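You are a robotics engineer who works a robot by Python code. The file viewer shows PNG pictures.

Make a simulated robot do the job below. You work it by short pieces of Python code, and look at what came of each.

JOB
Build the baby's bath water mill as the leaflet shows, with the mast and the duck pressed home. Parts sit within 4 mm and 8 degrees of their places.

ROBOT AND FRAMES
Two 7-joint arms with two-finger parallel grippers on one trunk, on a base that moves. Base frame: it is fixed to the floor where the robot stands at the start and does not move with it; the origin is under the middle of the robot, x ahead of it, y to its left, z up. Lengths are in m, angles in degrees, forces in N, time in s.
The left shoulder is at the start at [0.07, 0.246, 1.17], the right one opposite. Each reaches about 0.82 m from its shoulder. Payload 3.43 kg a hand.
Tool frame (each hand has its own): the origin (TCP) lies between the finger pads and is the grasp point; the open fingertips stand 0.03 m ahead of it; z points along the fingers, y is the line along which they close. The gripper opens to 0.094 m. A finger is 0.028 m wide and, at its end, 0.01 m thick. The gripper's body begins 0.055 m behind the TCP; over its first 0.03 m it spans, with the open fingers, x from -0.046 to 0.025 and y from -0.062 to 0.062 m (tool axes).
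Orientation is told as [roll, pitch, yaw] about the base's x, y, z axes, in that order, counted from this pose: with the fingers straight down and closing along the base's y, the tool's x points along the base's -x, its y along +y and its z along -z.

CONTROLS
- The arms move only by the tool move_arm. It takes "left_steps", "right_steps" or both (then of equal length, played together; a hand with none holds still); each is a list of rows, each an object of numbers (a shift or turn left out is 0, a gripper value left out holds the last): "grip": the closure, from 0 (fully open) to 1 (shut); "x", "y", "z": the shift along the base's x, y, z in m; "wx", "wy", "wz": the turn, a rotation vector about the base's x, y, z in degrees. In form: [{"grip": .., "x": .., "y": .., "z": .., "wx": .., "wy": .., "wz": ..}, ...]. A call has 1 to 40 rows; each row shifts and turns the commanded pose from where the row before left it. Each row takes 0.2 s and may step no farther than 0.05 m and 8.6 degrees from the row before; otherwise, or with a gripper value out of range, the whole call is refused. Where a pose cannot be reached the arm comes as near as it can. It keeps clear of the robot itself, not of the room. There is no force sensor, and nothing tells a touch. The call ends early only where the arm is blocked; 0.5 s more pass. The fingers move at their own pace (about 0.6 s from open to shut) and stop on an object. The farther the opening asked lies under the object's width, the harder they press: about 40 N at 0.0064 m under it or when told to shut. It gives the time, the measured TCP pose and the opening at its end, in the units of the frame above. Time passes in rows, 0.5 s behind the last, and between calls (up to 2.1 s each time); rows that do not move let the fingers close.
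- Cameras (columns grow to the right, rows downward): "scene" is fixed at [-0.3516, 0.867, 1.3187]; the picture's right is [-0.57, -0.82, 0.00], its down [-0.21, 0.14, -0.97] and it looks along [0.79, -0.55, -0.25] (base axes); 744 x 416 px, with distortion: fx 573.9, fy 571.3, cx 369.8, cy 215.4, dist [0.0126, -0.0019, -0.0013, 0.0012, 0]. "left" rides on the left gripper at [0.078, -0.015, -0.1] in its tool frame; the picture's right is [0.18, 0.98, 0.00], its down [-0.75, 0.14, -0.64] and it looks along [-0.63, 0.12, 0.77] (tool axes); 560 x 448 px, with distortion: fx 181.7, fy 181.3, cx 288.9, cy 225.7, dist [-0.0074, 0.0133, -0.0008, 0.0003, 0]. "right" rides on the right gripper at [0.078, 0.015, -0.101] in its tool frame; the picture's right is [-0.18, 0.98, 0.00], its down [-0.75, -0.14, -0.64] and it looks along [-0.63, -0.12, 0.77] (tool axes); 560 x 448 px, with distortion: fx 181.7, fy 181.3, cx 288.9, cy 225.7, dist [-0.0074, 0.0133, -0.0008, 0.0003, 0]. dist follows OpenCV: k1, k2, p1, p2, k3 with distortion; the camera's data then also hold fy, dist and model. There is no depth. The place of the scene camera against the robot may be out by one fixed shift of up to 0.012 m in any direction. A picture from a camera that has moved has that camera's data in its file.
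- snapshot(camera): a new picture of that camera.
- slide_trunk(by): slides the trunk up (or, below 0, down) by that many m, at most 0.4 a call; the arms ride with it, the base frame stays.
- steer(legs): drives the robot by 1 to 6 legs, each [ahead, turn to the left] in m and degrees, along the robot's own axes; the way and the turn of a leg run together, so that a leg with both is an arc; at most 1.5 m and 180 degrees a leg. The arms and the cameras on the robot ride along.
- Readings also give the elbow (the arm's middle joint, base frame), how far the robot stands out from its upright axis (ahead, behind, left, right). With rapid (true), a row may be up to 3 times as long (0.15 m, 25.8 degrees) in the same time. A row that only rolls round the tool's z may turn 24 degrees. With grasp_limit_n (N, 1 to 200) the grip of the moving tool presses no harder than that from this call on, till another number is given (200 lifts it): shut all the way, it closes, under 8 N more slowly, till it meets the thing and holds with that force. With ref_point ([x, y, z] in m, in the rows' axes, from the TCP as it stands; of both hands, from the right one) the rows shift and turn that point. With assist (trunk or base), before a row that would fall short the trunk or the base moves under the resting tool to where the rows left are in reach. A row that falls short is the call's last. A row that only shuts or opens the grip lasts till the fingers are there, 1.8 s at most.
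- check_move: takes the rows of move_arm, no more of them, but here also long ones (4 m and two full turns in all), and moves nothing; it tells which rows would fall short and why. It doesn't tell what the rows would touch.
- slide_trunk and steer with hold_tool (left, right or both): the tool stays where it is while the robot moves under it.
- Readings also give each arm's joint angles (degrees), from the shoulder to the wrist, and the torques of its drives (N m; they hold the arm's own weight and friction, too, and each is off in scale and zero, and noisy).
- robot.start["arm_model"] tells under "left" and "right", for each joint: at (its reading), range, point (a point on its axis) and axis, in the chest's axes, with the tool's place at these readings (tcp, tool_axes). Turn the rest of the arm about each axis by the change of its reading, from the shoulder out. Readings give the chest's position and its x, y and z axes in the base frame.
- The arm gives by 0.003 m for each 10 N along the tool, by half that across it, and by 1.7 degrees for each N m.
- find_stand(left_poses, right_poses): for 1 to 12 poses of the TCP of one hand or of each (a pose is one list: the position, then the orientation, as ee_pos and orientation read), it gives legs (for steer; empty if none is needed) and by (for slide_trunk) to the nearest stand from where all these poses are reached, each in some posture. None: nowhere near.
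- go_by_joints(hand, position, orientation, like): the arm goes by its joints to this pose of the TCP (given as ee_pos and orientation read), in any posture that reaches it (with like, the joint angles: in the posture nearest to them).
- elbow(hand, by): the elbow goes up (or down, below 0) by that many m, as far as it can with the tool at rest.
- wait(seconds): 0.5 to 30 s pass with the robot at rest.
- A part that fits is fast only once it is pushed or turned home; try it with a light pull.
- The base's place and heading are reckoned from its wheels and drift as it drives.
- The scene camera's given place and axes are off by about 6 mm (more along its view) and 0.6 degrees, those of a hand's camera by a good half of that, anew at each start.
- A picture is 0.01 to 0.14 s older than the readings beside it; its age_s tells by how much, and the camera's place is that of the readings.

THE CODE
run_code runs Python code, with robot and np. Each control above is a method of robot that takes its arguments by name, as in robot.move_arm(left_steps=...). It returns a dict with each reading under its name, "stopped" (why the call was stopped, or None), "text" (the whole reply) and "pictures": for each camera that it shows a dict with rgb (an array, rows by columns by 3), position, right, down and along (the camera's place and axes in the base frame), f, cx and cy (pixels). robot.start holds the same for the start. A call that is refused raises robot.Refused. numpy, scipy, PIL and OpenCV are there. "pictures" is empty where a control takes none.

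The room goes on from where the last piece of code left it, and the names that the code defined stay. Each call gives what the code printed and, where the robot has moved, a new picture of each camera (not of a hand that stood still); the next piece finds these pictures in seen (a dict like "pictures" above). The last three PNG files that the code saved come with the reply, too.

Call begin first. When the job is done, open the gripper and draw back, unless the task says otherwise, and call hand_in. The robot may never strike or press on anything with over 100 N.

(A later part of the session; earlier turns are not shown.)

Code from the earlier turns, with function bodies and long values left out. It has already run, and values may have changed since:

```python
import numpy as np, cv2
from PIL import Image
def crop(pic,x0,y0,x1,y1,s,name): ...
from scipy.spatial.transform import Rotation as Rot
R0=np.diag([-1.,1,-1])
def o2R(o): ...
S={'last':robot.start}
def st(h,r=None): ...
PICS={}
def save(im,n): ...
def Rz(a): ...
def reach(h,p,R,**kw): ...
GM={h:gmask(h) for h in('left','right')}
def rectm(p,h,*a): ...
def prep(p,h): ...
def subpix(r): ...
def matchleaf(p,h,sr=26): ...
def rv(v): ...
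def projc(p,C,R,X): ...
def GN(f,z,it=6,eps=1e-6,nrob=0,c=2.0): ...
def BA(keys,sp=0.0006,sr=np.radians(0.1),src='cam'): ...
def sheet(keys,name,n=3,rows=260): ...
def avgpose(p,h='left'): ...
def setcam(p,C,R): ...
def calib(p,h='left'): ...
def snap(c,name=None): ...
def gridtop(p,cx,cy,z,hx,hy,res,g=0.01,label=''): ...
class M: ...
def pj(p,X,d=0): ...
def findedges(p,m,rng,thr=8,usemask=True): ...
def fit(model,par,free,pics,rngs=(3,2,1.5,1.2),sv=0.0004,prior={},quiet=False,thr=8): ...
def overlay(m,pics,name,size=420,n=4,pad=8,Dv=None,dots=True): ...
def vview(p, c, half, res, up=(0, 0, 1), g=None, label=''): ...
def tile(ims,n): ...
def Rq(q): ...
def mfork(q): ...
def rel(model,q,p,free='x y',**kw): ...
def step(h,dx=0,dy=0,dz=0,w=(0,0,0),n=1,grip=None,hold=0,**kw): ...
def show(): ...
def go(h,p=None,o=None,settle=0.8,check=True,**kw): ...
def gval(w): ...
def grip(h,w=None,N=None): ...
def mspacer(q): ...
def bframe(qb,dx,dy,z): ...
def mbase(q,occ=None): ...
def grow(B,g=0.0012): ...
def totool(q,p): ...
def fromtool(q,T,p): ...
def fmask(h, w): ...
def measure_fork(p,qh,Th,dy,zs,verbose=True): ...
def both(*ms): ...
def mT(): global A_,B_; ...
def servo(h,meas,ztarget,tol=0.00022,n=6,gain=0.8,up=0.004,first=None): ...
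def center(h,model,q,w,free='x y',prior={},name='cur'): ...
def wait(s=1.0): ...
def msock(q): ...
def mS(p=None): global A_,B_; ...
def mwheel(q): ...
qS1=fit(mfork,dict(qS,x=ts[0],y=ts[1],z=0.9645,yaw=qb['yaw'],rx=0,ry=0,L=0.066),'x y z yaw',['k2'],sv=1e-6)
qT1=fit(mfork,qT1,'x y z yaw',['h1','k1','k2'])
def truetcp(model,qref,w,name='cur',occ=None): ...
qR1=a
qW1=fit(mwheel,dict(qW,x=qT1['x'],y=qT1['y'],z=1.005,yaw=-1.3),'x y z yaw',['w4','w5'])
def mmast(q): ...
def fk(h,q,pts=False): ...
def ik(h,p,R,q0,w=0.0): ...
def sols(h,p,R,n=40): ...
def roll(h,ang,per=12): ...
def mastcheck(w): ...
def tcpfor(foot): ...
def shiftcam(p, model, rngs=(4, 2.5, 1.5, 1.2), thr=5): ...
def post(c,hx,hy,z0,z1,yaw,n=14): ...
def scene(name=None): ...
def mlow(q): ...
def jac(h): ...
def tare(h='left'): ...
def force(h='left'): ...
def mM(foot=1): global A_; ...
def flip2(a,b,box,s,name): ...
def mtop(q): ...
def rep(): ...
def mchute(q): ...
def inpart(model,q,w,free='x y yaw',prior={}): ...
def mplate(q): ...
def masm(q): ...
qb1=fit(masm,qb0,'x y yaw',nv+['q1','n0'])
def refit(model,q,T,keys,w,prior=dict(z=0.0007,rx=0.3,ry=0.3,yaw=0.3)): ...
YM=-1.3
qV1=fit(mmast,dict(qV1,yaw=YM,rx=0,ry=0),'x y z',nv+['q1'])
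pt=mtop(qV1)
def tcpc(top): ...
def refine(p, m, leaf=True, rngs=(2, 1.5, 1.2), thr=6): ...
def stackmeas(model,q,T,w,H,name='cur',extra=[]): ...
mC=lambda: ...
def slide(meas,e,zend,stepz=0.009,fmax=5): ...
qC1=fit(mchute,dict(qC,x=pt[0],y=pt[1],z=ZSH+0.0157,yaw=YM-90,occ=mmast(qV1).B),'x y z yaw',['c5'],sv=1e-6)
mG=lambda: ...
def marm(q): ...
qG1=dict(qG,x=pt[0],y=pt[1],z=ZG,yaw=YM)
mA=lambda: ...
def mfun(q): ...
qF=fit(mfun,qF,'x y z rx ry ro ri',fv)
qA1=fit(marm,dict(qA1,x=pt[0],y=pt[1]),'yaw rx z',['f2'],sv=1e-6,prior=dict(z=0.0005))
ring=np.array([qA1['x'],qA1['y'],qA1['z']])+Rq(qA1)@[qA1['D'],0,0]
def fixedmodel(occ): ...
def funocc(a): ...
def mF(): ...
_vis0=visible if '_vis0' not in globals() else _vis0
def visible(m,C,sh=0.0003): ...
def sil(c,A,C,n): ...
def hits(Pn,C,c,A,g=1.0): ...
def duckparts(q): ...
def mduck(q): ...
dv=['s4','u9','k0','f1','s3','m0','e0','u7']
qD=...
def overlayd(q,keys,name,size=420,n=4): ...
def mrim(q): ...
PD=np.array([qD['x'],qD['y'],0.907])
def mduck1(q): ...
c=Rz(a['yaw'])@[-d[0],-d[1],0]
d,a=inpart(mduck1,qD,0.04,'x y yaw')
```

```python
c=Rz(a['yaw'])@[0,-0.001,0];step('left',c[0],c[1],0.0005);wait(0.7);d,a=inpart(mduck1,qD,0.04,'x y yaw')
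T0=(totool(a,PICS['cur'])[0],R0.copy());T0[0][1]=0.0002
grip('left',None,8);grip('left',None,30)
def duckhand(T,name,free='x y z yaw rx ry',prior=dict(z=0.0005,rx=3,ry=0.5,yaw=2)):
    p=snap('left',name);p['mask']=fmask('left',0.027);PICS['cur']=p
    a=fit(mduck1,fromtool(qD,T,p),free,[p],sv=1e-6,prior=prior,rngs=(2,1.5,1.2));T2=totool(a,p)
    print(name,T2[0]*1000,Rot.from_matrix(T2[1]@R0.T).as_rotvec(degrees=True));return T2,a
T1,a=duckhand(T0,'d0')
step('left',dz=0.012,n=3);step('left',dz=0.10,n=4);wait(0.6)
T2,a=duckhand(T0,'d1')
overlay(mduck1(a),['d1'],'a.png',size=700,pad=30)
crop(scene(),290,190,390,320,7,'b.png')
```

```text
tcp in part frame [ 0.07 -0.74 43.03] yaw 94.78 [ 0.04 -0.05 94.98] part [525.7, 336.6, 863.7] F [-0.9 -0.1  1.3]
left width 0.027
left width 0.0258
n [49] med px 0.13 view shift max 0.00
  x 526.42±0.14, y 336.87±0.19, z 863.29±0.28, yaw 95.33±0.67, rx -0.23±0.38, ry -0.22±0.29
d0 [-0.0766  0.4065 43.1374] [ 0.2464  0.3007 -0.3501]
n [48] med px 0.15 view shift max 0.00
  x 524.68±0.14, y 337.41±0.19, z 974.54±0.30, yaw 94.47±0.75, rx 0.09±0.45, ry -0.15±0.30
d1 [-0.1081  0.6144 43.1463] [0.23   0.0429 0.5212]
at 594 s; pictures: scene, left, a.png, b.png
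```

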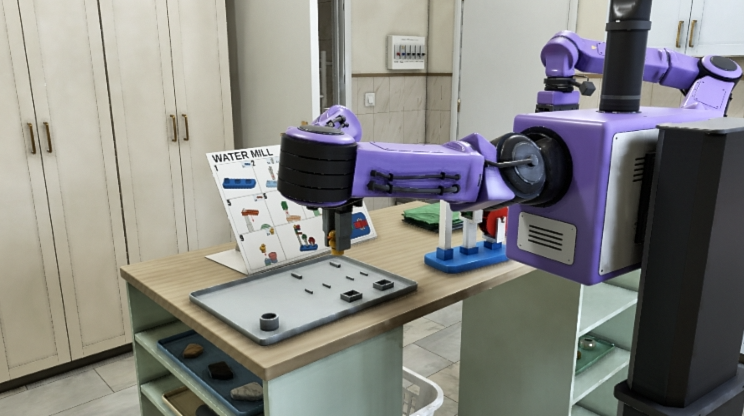

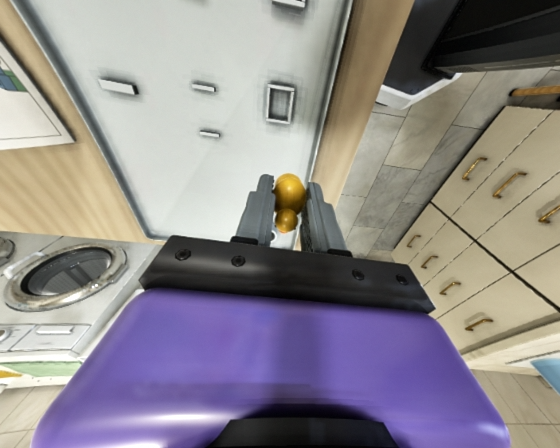

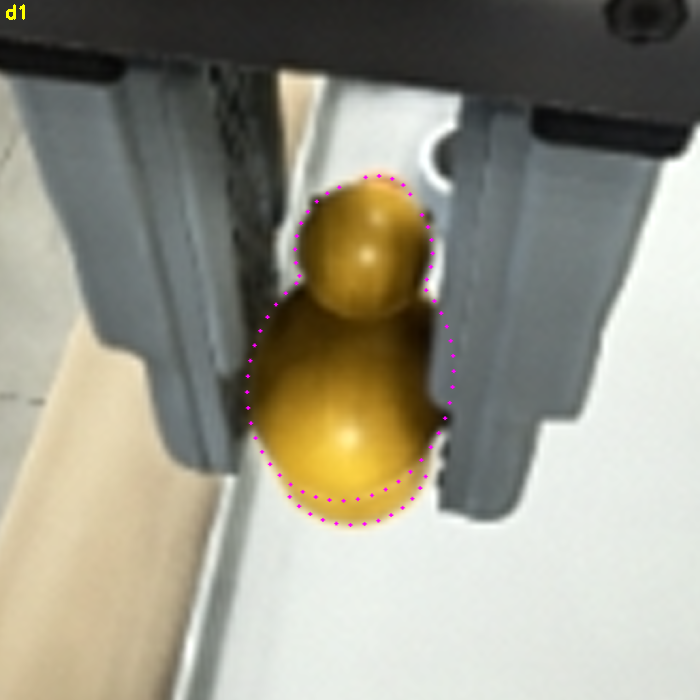

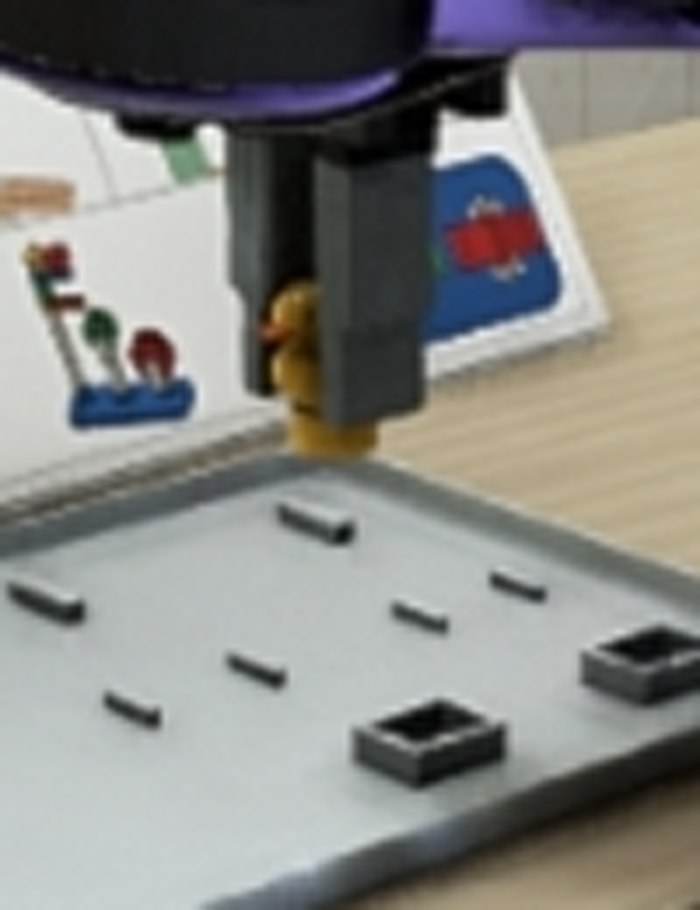

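```python
Td=((T1[0]+T2[0])/2,Rot.from_matrix([T1[1],T2[1]]).mean().as_matrix())
qF1=fit(mfun,dict(qF,x=ring[0],y=ring[1]-0.002,z=ring[2]+0.031,rx=3.5),'x y z rx ry',['i2','i3'],rngs=(3,2,1.5,1.2))
qA1=fit(marm,dict(qA1,occ=mmast(qV1).B+funocc(qF1)),'x y z yaw rx',['i2','i3'])
Rd=Rz(YM-90)@R0.T
go('left',[0.56,0.28,1.12],[0,0,0],settle=0.5)
go('left',[0.585,0.14,1.2],Rd,settle=0.5)
go('left',pt+[0,0,0.025]-Rd@Td[0],Rd,step=0.025)
def duckocc(a):
    o=np.array([a['x'],a['y'],a['z']]);R=Rq(a)
    return [(o,R,np.array([-.0135,-.0135,-.001]),np.array([.0135,.0135,.013])),(o,R,np.array([-.0195,-.0155,.011]),np.array([.0195,.0155,.048]))]
def mD(hand=False):
    p=snap('left','cur');p['mask']=fmask('left',0.027);T=Td
    if hand:
        a=fit(mduck1,fromtool(qD,Td,p),'x y z yaw rx ry',[p],sv=1e-6,prior=dict(z=0.001,rx=3,ry=0.5,yaw=2),rngs=(2,1.5,1.2),quiet=True);T=totool(a,p)
        print('   in hand',(T[0]*1000).round(2),Rot.from_matrix(T[1]@R0.T).as_rotvec(degrees=True).round(1),'w',S['last']['left_width'])
    a=fromtool(qD,T,p);p=refine(p,fixedmodel(duckocc(a)+funocc(qF1)));PICS['cur']=p;a=fromtool(qD,T,p)
    e=np.array([a['x'],a['y'],a['z']])-pt
    print('duck base-peg top',(e*1000).round(2),'tilt',round(a['rx'],2),round(a['ry'],2),round(a['yaw'],2),p['info'],'F',force().round(1));return e
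tare();e=mD(True)
overlay(fixedmodel(duckocc(fromtool(qD,Td,PICS['cur']))+funocc(qF1)),['cur'],'a.png',size=900,pad=20)
```

```text
n [80, 90] med px 0.14 view shift max 0.57
  x 590.75±0.32, y -45.80±0.30, z 1143.74±0.37, rx 3.38±0.22, ry 0.13±0.20
n [97, 111] med px 0.27 view shift max 0.61
  x 591.29±0.32, y 2.18±0.29, z 1117.25±0.42, yaw -90.90±0.18, rx 3.79±0.21
left t 597.2 pos [0.5592, 0.2788, 1.1204] ori [0.3, 0.4, 0.1] w 0.0258 q [144.5, 64.3, 53.2, 116.9, -27.1, -114.5, 83.9] chest [0.1411, -0.0005, 1.171]
left t 600.6 pos [0.5853, 0.1389, 1.1985] ori [-0.2, -0.1, -91.1] w 0.0258 q [128.7, 40.0, 79.9, 100.0, -14.8, -124.2, 12.4] chest [0.1406, 0.0014, 1.169]
left t 603.1 pos [0.5904, 0.003, 1.1945] ori [0.1, 0.0, -91.6] w 0.0258 q [126.0, 16.4, 82.1, 85.2, -16.4, -117.7, 16.0] chest [0.1398, -0.0008, 1.1711]
   in hand [ 0.22  0.3  42.86] [0.5 1.7 0.4] w 0.0258
duck base-peg top [ 0.91 -0.55 25.73] tilt 1.64 0.43 -91.82 (244, 18, array([ 0.23, -0.47, -0.13])) F [0. 0. 0.]
at 603 s; pictures: scene, left, a.png
```

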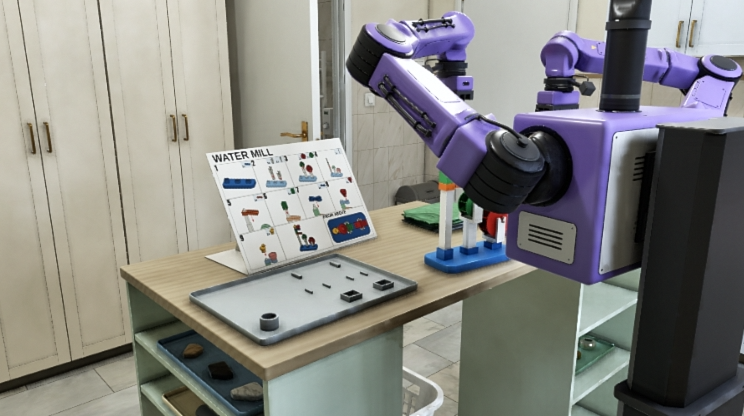

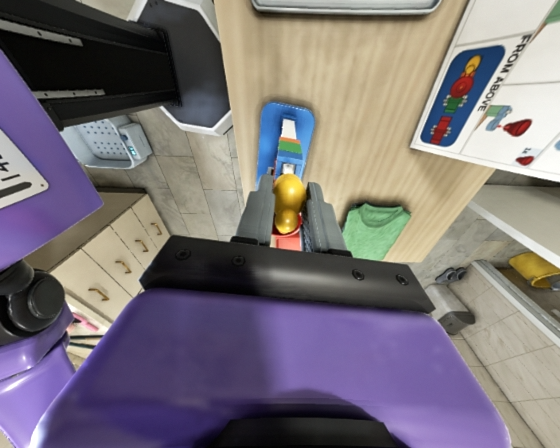

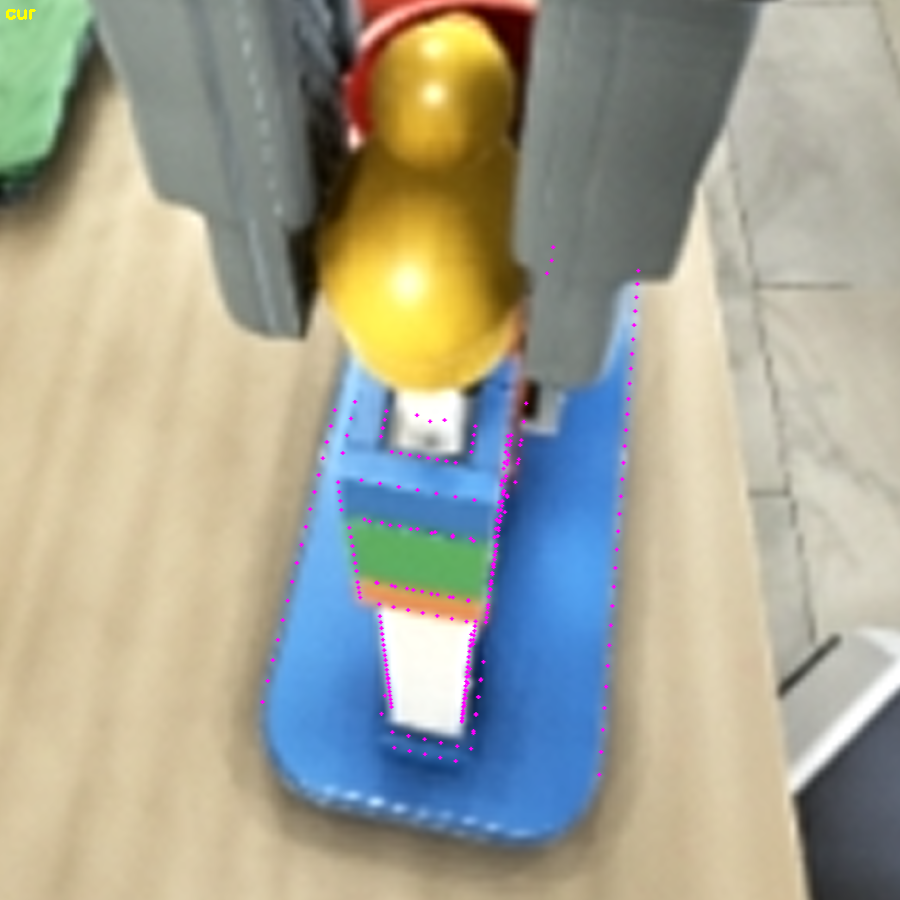

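```python
qA1.update(x=0.5908,y=0.0025,z=1.1168)
Td=(np.array([0.00005,0.0004,0.043]),Td[1])
e=mD();step('left',-e[0],-e[1],0.008-e[2],n=4);wait(0.7);tare();e=mD(True);e=mD()
e=servo('left',mD,0.002,first=e,gain=0.5,tol=0.0003,n=6)
step('left',-0.3*e[0],-0.3*e[1],-0.0045,n=5);wait(0.7);e=mD(True)
crop(PICS['cur']['rgb'][::-1,::-1],230,205,310,305,9,'a.png')
```

```text
duck base-peg top [ 0.82 -0.65 25.47] tilt 0.11 0.13 -91.55 (244, 18, array([ 0.02, -0.39, -0.25])) F [0. 0. 0.]
   in hand [ 0.75  0.32 42.15] [0.6 1.4 0.6] w 0.0258
duck base-peg top [-0.45  0.99  8.38] tilt 1.35 0.47 -92.05 (215, 15, array([-0.36,  0.5 , -0.24])) F [0. 0. 0.]
duck base-peg top [-0.39  0.27  7.55] tilt 0.13 0.18 -91.54 (210, 16, array([-0.36,  0.47, -0.22])) F [0. 0. 0.]
duck base-peg top [0.56 0.6  1.94] tilt 0.1 0.18 -91.53 (211, 15, array([-0.25,  0.27, -0.3 ])) F [-0.5  0.3  0.2]
duck base-peg top [-0.34 -0.25  2.11] tilt 0.15 0.19 -91.55 (210, 14, array([-0.46,  0.77, -0.37])) F [ 0.1 -0.2 -0.1]
duck base-peg top [0.17 0.69 2.27] tilt 0.08 0.21 -91.56 (205, 15, array([-0.38, -0.36, -0.38])) F [-0.1  0.3 -0.6]
duck base-peg top [0.29 0.26 2.3 ] tilt 0.08 0.2 -91.56 (204, 15, array([ 0.08, -0.48, -0.25])) F [-0.2  0.6 -0. ]
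   in hand [ 0.78  0.31 42.22] [0.5 1.6 0.4] w 0.0258
duck base-peg top [-0.17  0.77 -2.05] tilt 1.58 0.36 -91.88 (206, 15, array([ 0.06,  0.55, -0.36])) F [0.1 0.1 0. ]
at 616 s; pictures: scene, left, a.png
```

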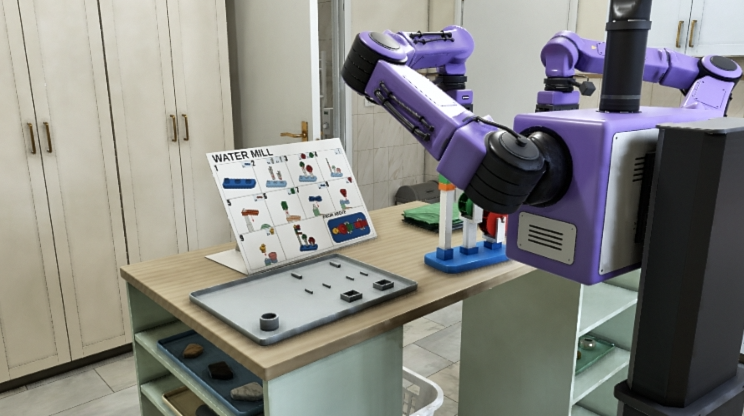

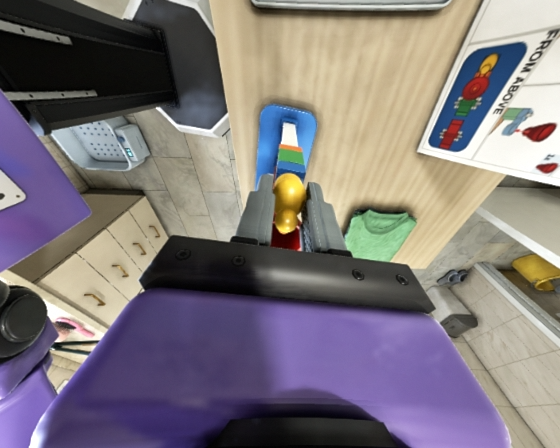

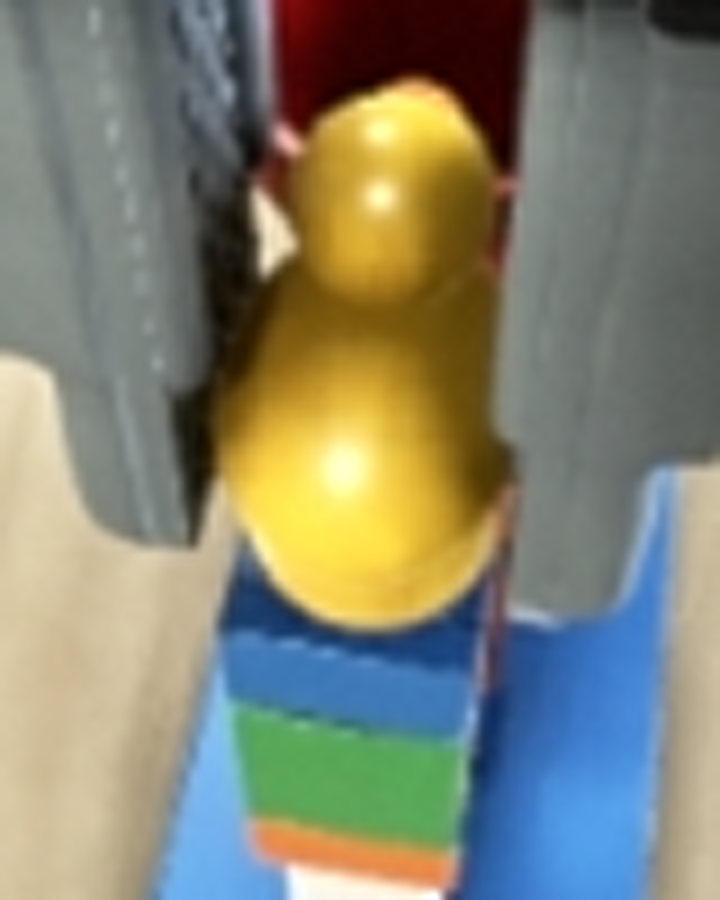

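```python
for i in range(8):
    step('left',0,0,-0.002,n=2);wait(0.6);e=mD();F=force()
    if F[2]<-7: break
e=mD(True)
crop(PICS['cur']['rgb'][::-1,::-1],230,205,310,305,9,'a.png')
```

```text
duck base-peg top [ 0.03 -0.13 -4.94] tilt 0.07 0.13 -91.52 (201, 15, array([ 0.51,  0.  , -0.17])) F [-1.2  0.4 -1.1]
duck base-peg top [ 0.09 -0.19 -6.14] tilt 0.09 0.17 -91.52 (203, 15, array([ 0.13,  0.36, -0.6 ])) F [-0.5  0.9  0.1]
duck base-peg top [-0.02 -0.28 -8.18] tilt 0.07 0.16 -91.52 (195, 13, array([ 0.35,  0.25, -0.42])) F [-0.3  0.5  0. ]
duck base-peg top [  0.03  -0.35 -10.18] tilt 0.11 0.21 -91.55 (191, 12, array([-0.21, -0.29, -0.27])) F [-0.3  0.2 -0. ]
duck base-peg top [  0.34  -0.41 -11.05] tilt 0.08 0.17 -91.54 (191, 12, array([ 0.26, -0.11, -0.34])) F [-1.5  0.8 -2.8]
duck base-peg top [  0.38  -0.21 -11.09] tilt -0.0 0.16 -91.54 (192, 12, array([ 0.24, -0.04, -0.37])) F [-0.4  0.9 -7.2]
   in hand [ 0.67  0.39 42.34] [0.5 1.5 0.5] w 0.0258
duck base-peg top [  0.39   0.42 -10.45] tilt 1.29 0.37 -92.01 (192, 12, array([ 0.23, -0.03, -0.39])) F [-0.4  0.9 -7.2]
at 623 s; pictures: scene, left, a.png
```

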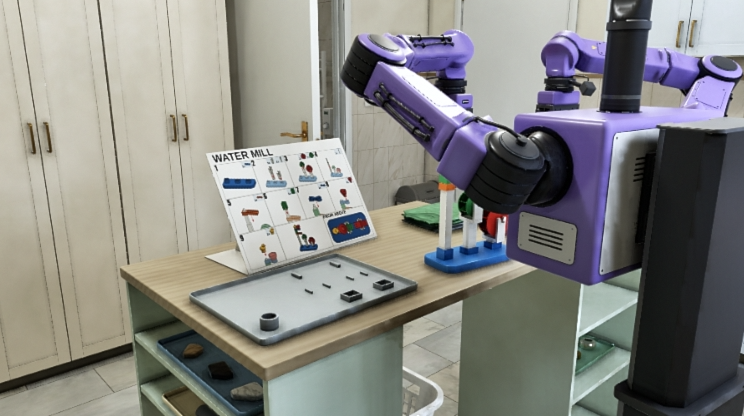

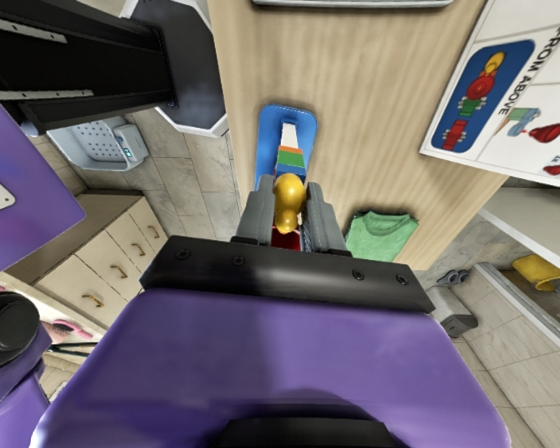

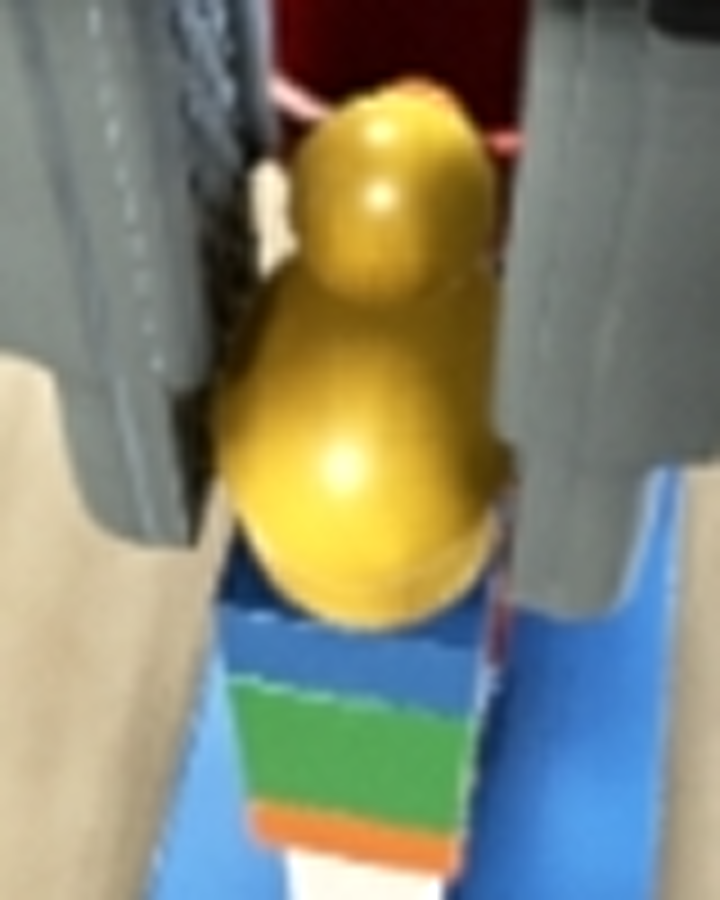

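```python
grip('left',None,45)
tot=0
for i in range(8):
    step('left',0,0,-0.002,n=2);tot+=0.002;wait(0.6);e=mD(True);F=force()
    if F[2]<-33 or np.hypot(F[0],F[1])>6: break
print(tot)
```

```text
left width 0.0258
   in hand [ 0.63  0.33 42.24] [0.4 0.8 0.5] w 0.0258
duck base-peg top [  0.34   0.27 -10.29] tilt 0.8 0.35 -91.95 (192, 12, array([ 0.33,  0.05, -0.31])) F [ -1.8  -0.1 -10.9]
   in hand [ 0.63  0.36 42.33] [0.4 1.1 0.6] w 0.0258
duck base-peg top [  0.27   0.33 -10.35] tilt 1.04 0.28 -92.08 (192, 12, array([ 0.51,  0.05, -0.28])) F [ -3.5   1.2 -15.1]
   in hand [ 0.61  0.37 42.35] [0.4 1.1 0.6] w 0.0258
duck base-peg top [  0.3    0.24 -10.37] tilt 1.04 0.28 -92.07 (193, 12, array([ 0.44,  0.06, -0.28])) F [ -3.    0.5 -19.6]
   in hand [ 0.64  0.36 42.25] [0.4 1.  0.6] w 0.0258
duck base-peg top [  0.23   0.45 -10.3 ] tilt 0.83 0.23 -92.03 (190, 12, array([ 0.88, -0.52, -0.3 ])) F [ -4.2   2.9 -23.6]
   in hand [ 0.64  0.33 42.27] [0.5 1.1 0.6] w 0.0258
duck base-peg top [  0.35   0.26 -10.49] tilt 0.97 0.16 -91.95 (188, 12, array([ 0.2 , -0.07, -0.52])) F [ -4.2   0.7 -27.7]
   in hand [ 0.78  0.22 41.96] [0.5 1.  0.2] w 0.0258
duck base-peg top [  0.37   0.45 -10.22] tilt 0.69 0.0 -91.51 (192, 13, array([ 0.53, -0.1 , -0.41])) F [ -3.2   1.4 -30.3]
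   in hand [ 0.66  0.24 41.54] [0.6 1.1 0. ] w 0.0258
duck base-peg top [  0.42   0.38 -10.45] tilt 0.64 -0.04 -91.32 (184, 12, array([ 0.43, -0.26, -0.27])) F [ -5.1   2.5 -34. ]
0.014
at 633 s; pictures: scene
```

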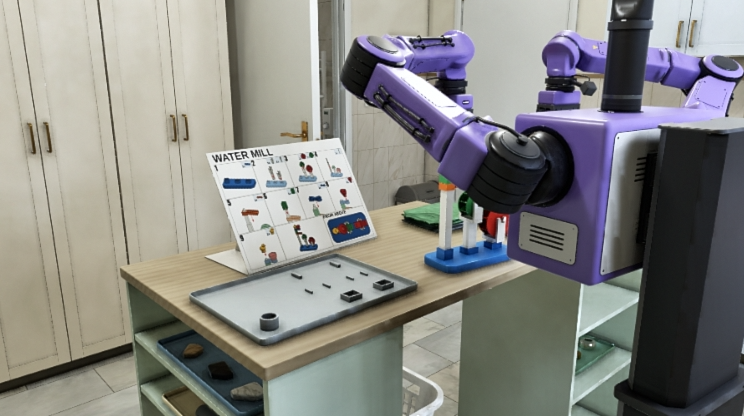

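```python
step('left',0,0,0.012,n=5);wait(0.6);e=mD(True)
step('left',0,0,0.004,n=3);wait(0.6);e=mD(True)
s0=scene('pull2');p0=PICS['cur'];z0=p0['toolf'][0][2]
for i in range(4):
    step('left',0,0,0.0012,n=2);wait(0.7);e=mD(True);print('tcp z',S['last']['left_ee_pos'])
    if force()[2]>7 or PICS['cur']['toolf'][0][2]-z0>0.0018: break
s1_=scene('pull3')
flip2(s0['rgb'],s1_['rgb'],(415,175,485,280),9,'a.png')
flip2(p0['rgb'][::-1,::-1],PICS['cur']['rgb'][::-1,::-1],(230,205,310,350),7,'b.png')
def shiftof(a,b,box):
    x0,y0,x1,y1=box;A=cv2.cvtColor(a[y0:y1,x0:x1],cv2.COLOR_RGB2GRAY).astype(np.float32);B=cv2.cvtColor(b[y0-4:y1+4,x0-4:x1+4],cv2.COLOR_RGB2GRAY).astype(np.float32)
    W=np.array([[1,0,4],[0,1,4]],np.float32);_,W=cv2.findTransformECC(A,B,W,cv2.MOTION_TRANSLATION,(3,100,1e-6),None,1);return (W[:,2]-4).round(2)
print('socket shift px',shiftof(s0['rgb'],s1_['rgb'],(432,243,457,264)),'tray',shiftof(s0['rgb'],s1_['rgb'],(365,272,405,300)))
```

```text
in hand [ 0.37  0.22 41.67] [0.6 0.8 0.2] w 0.0258
duck base-peg top [  0.43  -0.06 -10.95] tilt 0.77 0.25 -91.47 (195, 12, array([ 0.48,  0.12, -0.28])) F [-3.2  1.8 -9.2]
   in hand [ 0.38  0.26 41.71] [0.6 0.9 0.3] w 0.0258
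duck base-peg top [  0.53   0.   -11.05] tilt 0.98 0.34 -91.49 (190, 12, array([ 0.34,  0.07, -0.31])) F [-2.8  1.2 -0.5]
   in hand [ 0.36  0.25 41.7 ] [0.6 0.8 0.3] w 0.0255
duck base-peg top [  0.64  -0.08 -10.94] tilt 0.9 0.37 -91.57 (189, 12, array([-0.18,  0.2 , -0.33])) F [-1.9  1.2  2. ]
tcp z [0.591, 0.0018, 1.1578]
   in hand [ 0.31  0.29 41.87] [0.6 1.1 0.6] w 0.0255
duck base-peg top [  0.6    0.01 -11.17] tilt 1.19 0.41 -91.88 (192, 11, array([-0.14, -0.17,  0.28])) F [-2.7  1.1  4.8]
tcp z [0.5904, 0.0028, 1.1564]
   in hand [ 0.51  0.25 41.54] [0.5 0.8 0.3] w 0.0256
duck base-peg top [ 0.6   0.52 -9.53] tilt 0.86 0.48 -91.61 (192, 12, array([-0.31, -0.8 , -0.08])) F [-0.6  0.6  5.7]
tcp z [0.5909, 0.0036, 1.1594]
   in hand [ 0.53  0.25 41.6 ] [0.5 0.9 0.5] w 0.0256
duck base-peg top [ 0.57  0.52 -9.67] tilt 0.92 0.52 -91.84 (189, 12, array([-0.34, -0.74, -0.15])) F [-1.2  1.3  5.7]
tcp z [0.5909, 0.0036, 1.1594]
socket shift px [-0.72 -0.39] tray [0. 0.]
at 642 s; pictures: scene, right, a.png, b.png
```

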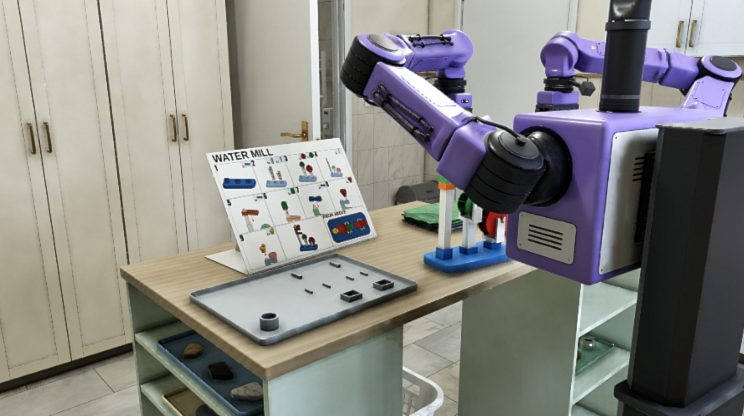

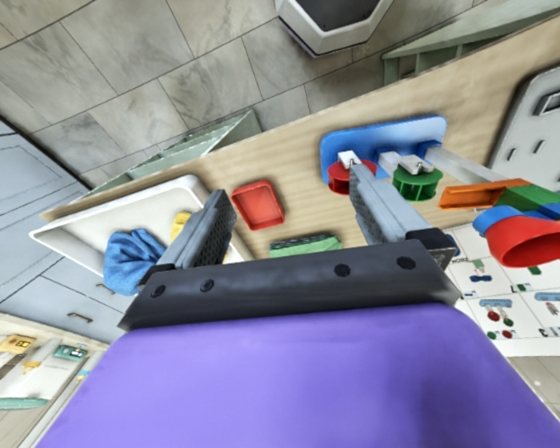

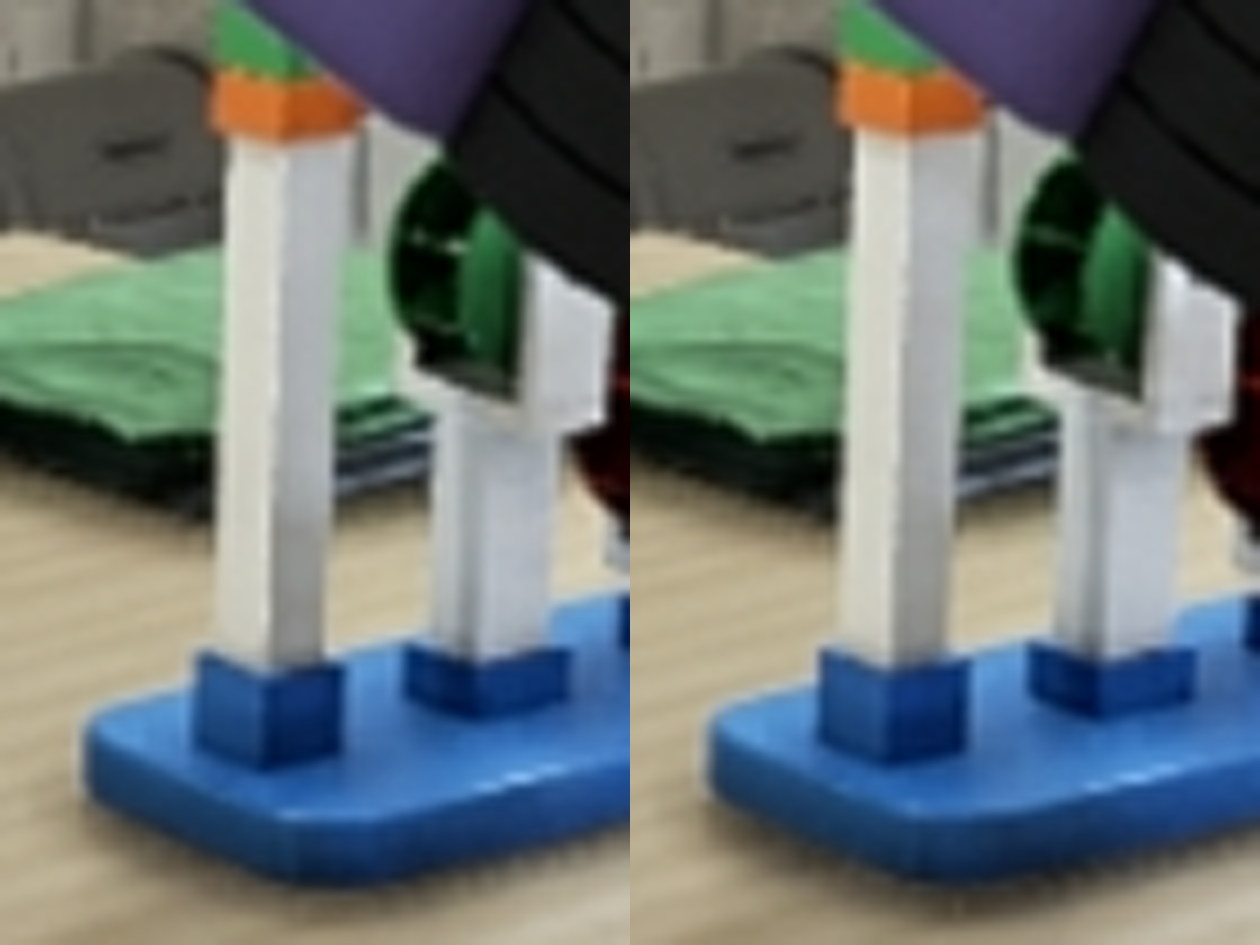

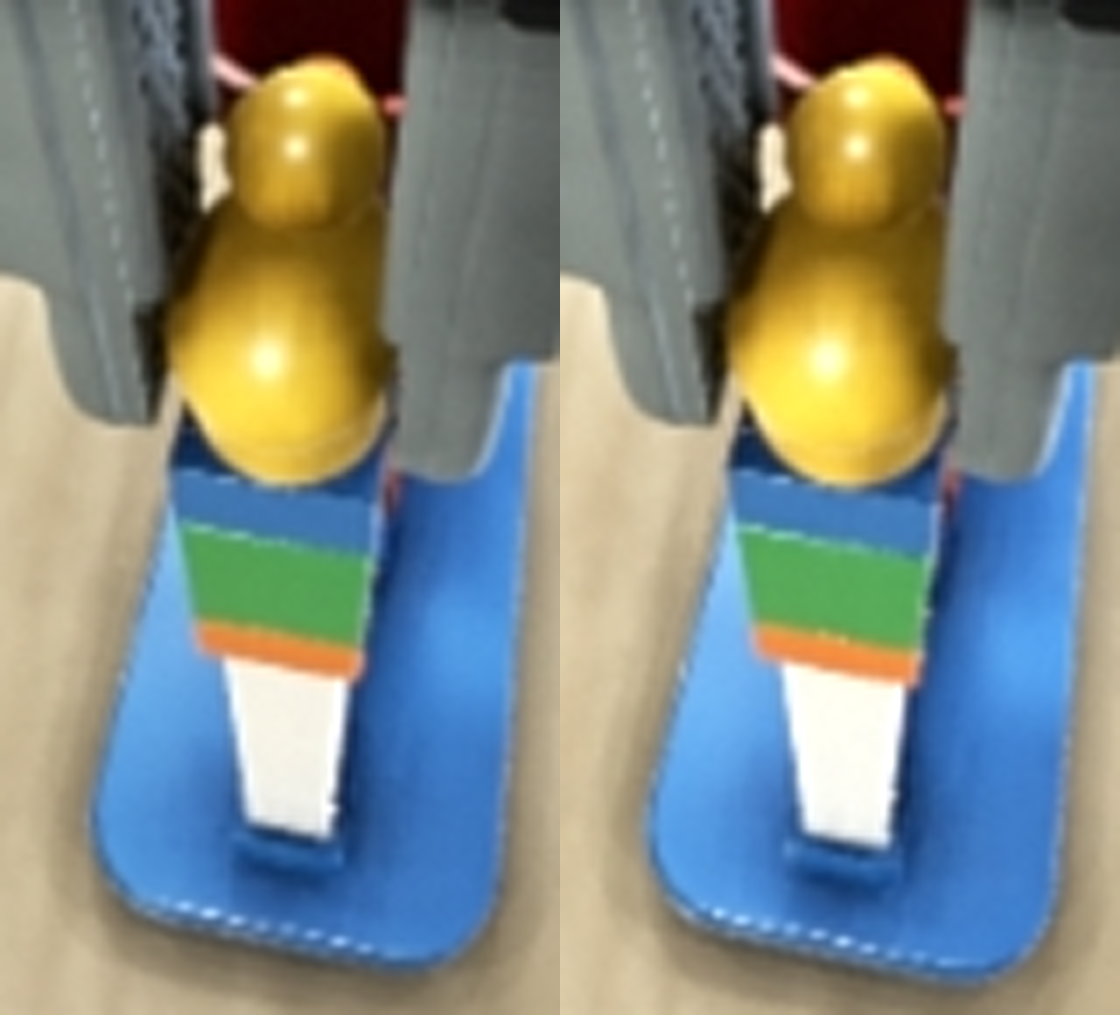

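```python
step('left',0,0,-0.0052,n=5);wait(0.8);e=mD(True)
grip('left',0.06,20)
step('left',dz=0.075,n=6);wait(0.6)
grip('left',0.094)
p=snap('left','z0')
go('left',[0.59,-0.09,1.235],[0,0,-91.3]);snap('left','z1')
go('left',[0.58,-0.02,1.245],[0,-15,-45]);snap('left','z2')
go('left',[0.56,-0.01,1.235],[0,-35,-15]);snap('left','z3')
for k in('z0','z1','z2','z3'): PICS[k]['mask']=GM['left']
save(tile([vview(PICS[k],[0.59,-0.02,1.115],0.07,0.00018,label=k) for k in['z0','z1','z2','z3']],2),'a.png')
```

```text
in hand [ 0.67  0.25 41.49] [0.4 1.  0.5] w 0.0256
duck base-peg top [  0.37   0.84 -10.12] tilt 0.8 0.41 -91.69 (181, 12, array([ 0.32, -1.36, -0.09])) F [-0.4 -2.2 -0.3]
left width 0.0596
left width 0.0934
left t 650.2 pos [0.5913, -0.0887, 1.2345] ori [-0.1, 0.0, -91.5] w 0.0934 q [129.3, -4.0, 81.9, 60.6, -6.6, -124.9, 17.6] chest [0.1406, 0.0004, 1.1685]
left t 653.0 pos [0.5784, -0.0218, 1.2446] ori [-0.1, -14.9, -45.0] w 0.0934 q [140.8, 18.3, 74.8, 90.2, -18.9, -95.9, 51.1] chest [0.1406, 0.0003, 1.169]
left t 655.4 pos [0.5598, -0.0089, 1.2356] ori [-0.1, -35.0, -14.7] w 0.0934 q [155.4, 22.5, 68.2, 111.5, -42.5, -75.6, 87.9] chest [0.1406, 0.0004, 1.169]
at 655 s; pictures: scene, left, a.png
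```

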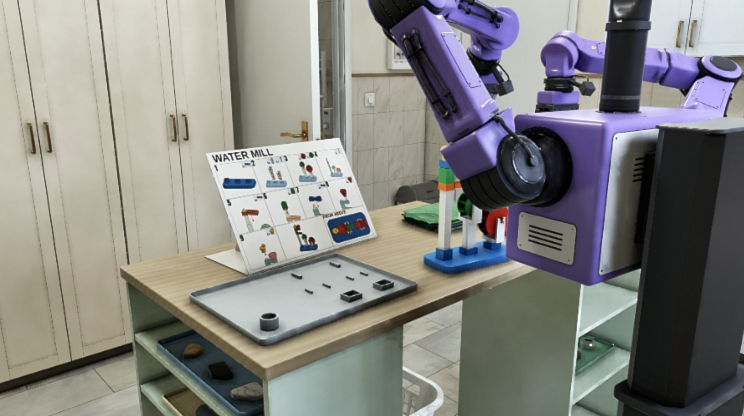

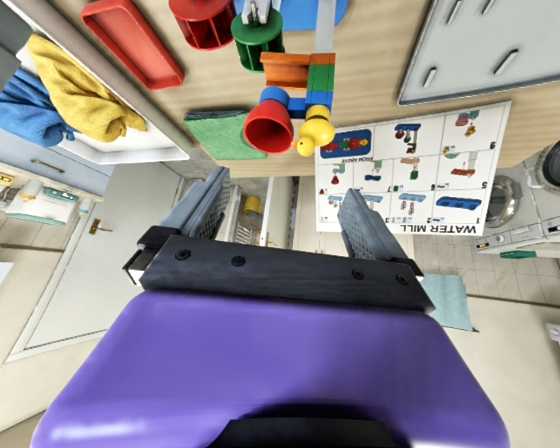

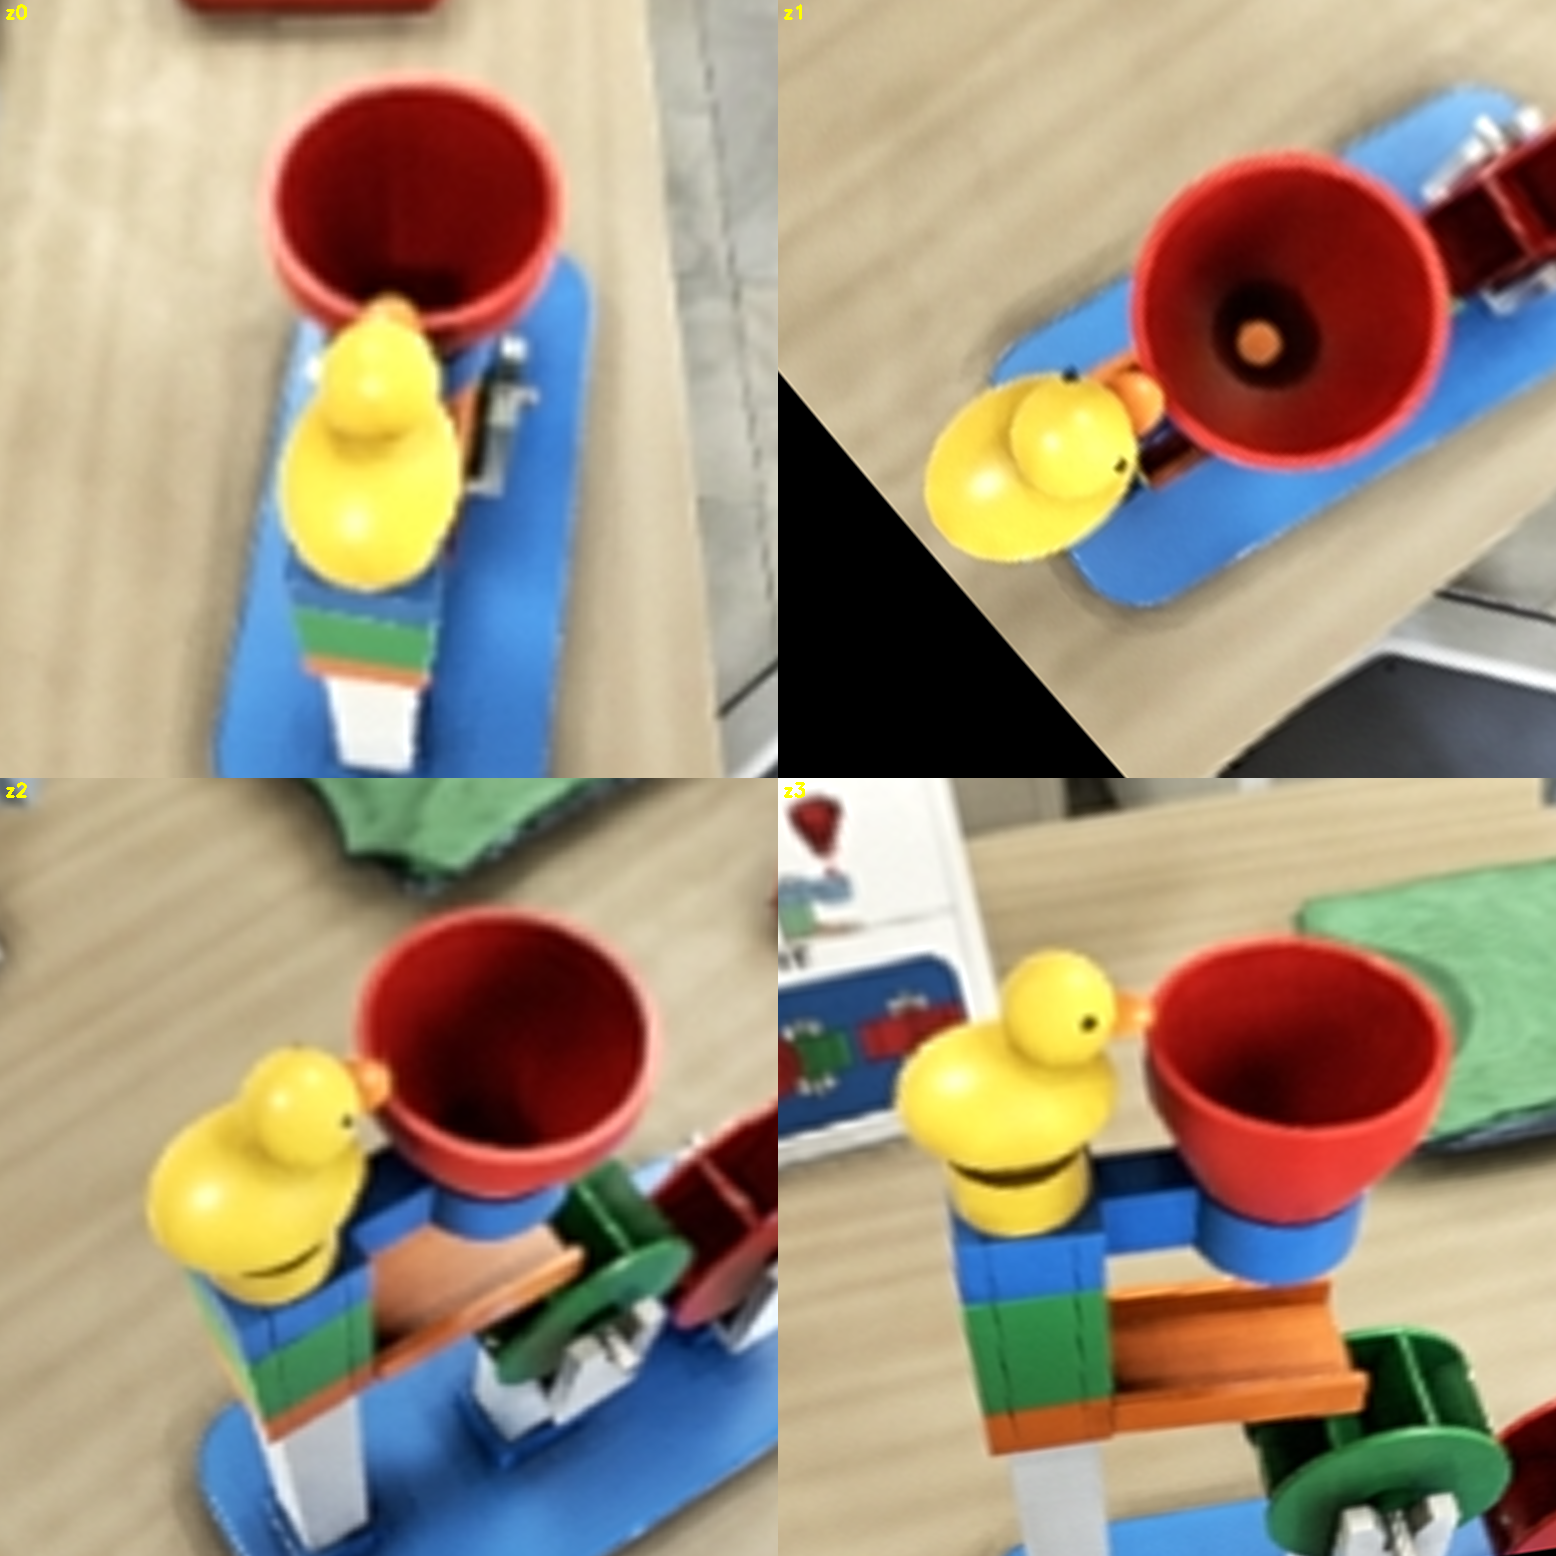

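```python
go('left',[0.53,0.12,1.23],[0,-30,-35],settle=0.5)
go('left',[0.50,0.06,1.10],[0,-35,-40]);p=snap('left','z4');p['mask']=GM['left']
go('left',[0.485,-0.04,1.08],[0,-35,-25]);p=snap('left','z5');p['mask']=GM['left']
zv=['z0','z1','z2','z3'];za=zv+['z4','z5']
sh=dict(x=pt[0]-0.0003,y=pt[1]+0.001)
dk=dict(qD,z=1.1158,yaw=YM-90,**sh,C=[PICS[k]['position'] for k in zv])
print('duck');dk=fit(mduck,dk,'x y z yaw rx ry',zv,rngs=(3,2,1.5,1.2))
print('funnel');fn=fit(mfun,dict(qF1,y=sh['y']-0.047,z=1.146,rx=1.5,occ=duckocc(dk)),'x y z rx ry',zv,rngs=(3,2,1.5,1.2))
print('arm');am=fit(marm,dict(qA1,rx=1.5,z=1.1158,**sh,occ=duckocc(dk)+funocc(fn)),'x y z yaw rx',zv,rngs=(2.5,2,1.5,1.2))
up=duckocc(dk)+funocc(fn)+marm(dict(am,occ=[])).B
print('chute');ch=fit(mchute,dict(qC1,z=1.064,**sh,occ=up+mspacer(qG1).B),'x y z yaw rx',['z2','z3','z4'],rngs=(2.5,2,1.5,1.2))
up+=mchute(dict(ch,occ=[])).B+mspacer(qG1).B+mmast(qV1).B
print('green');gw=fit(mwheel,dict(qW1,occ=up+mfork(qT1).B),'x y z yaw',['z2','z3','z4','z5'],rngs=(3,2,1.5,1.2))
print('red');rw=fit(mwheel,dict(qR1,occ=up+mfork(qS1).B+mfork(qT1).B+mwheel(dict(gw,occ=[])).B),'x y z yaw',['z1','z2','z3','z4','z5'],rngs=(3,2,1.5,1.2))
print('base');OCC=grow(up+mfork(qS1).B+mfork(qT1).B+mwheel(dict(gw,occ=[])).B+mwheel(dict(rw,occ=[])).B);bs=fit(masm,qb1,'x y yaw',za,rngs=(3,2,1.5,1.2))
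for n,q in dict(duck=dk,funnel=fn,arm=am,chute=ch,green=gw,red=rw).items():
    print(n,(Rz(bs['yaw']).T@np.array([q['x']-bs['x'],q['y']-bs['y'],q['z']])*1000).round(1))
save(tile([vview(PICS[k],[0.588,-0.08,0.97],0.13,0.0003,label=k) for k in['z4','z5']],2),'a.png')
```

```text
left t 657.2 pos [0.5317, 0.1186, 1.2299] ori [-0.1, -30.1, -35.1] w 0.0934 q [152.6, 55.3, 69.2, 125.8, -35.5, -85.0, 57.9] chest [0.1393, -0.0009, 1.1691]
left t 659.4 pos [0.5004, 0.0605, 1.1003] ori [0.0, -34.7, -39.7] w 0.0934 q [141.9, 49.7, 64.0, 143.9, -70.4, -61.0, 72.3] chest [0.1423, -0.0002, 1.1703]
left t 661.5 pos [0.4843, -0.039, 1.0795] ori [0.0, -35.2, -25.1] w 0.0934 q [144.9, 16.0, 68.8, 133.4, -73.8, -60.7, 110.7] chest [0.1398, 0.0008, 1.1695]
duck
n [57, 49, 69, 80] med px 0.13 view shift max 0.50
  x 589.30±0.23, y 6.02±0.22, z 1116.85±0.31, yaw -92.69±0.33, rx -0.06±0.21, ry 0.46±0.28
funnel
n [70, 95, 79, 85] med px 0.22 view shift max 0.64
  x 588.60±0.23, y -41.90±0.23, z 1145.04±0.31, rx 1.93±0.28, ry 0.44±0.25
arm
n [10, 4, 30, 47] med px 0.20 view shift max 0.46
  x 589.31±0.31, y 5.72±0.26, z 1116.63±0.64, yaw -91.32±0.28, rx 1.38±0.44
chute
n [70, 86, 96] med px 0.24 view shift max 0.37
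  x 589.35±0.33, y 6.23±0.27, z 1064.52±0.40, yaw -91.04±0.13, rx 1.14±0.17
green
n [63, 59, 84, 100] med px 0.28 view shift max 0.61
  x 586.81±0.29, y -71.46±0.26, z 1005.33±0.33, yaw -2.05±0.16
red
n [81, 90, 55, 27, 83] med px 0.27 view shift max 0.71
  x 585.03±0.24, y -150.68±0.29, z 955.18±0.38, yaw -1.39±0.12
base
n [59, 40, 76, 7, 90, 94] med px 0.28 view shift max 1.65
  x 587.51±0.18, y -75.07±0.23, yaw -1.62±0.05
duck [  -0.5   81.1 1116.9]
funnel [   0.2   33.2 1145. ]
arm [  -0.5   80.8 1116.6]
chute [  -0.5   81.3 1064.5]
green [  -0.8    3.6 1005.3]
red [ -0.3 -75.7 955.2]
at 661 s; pictures: scene, left, a.png
```

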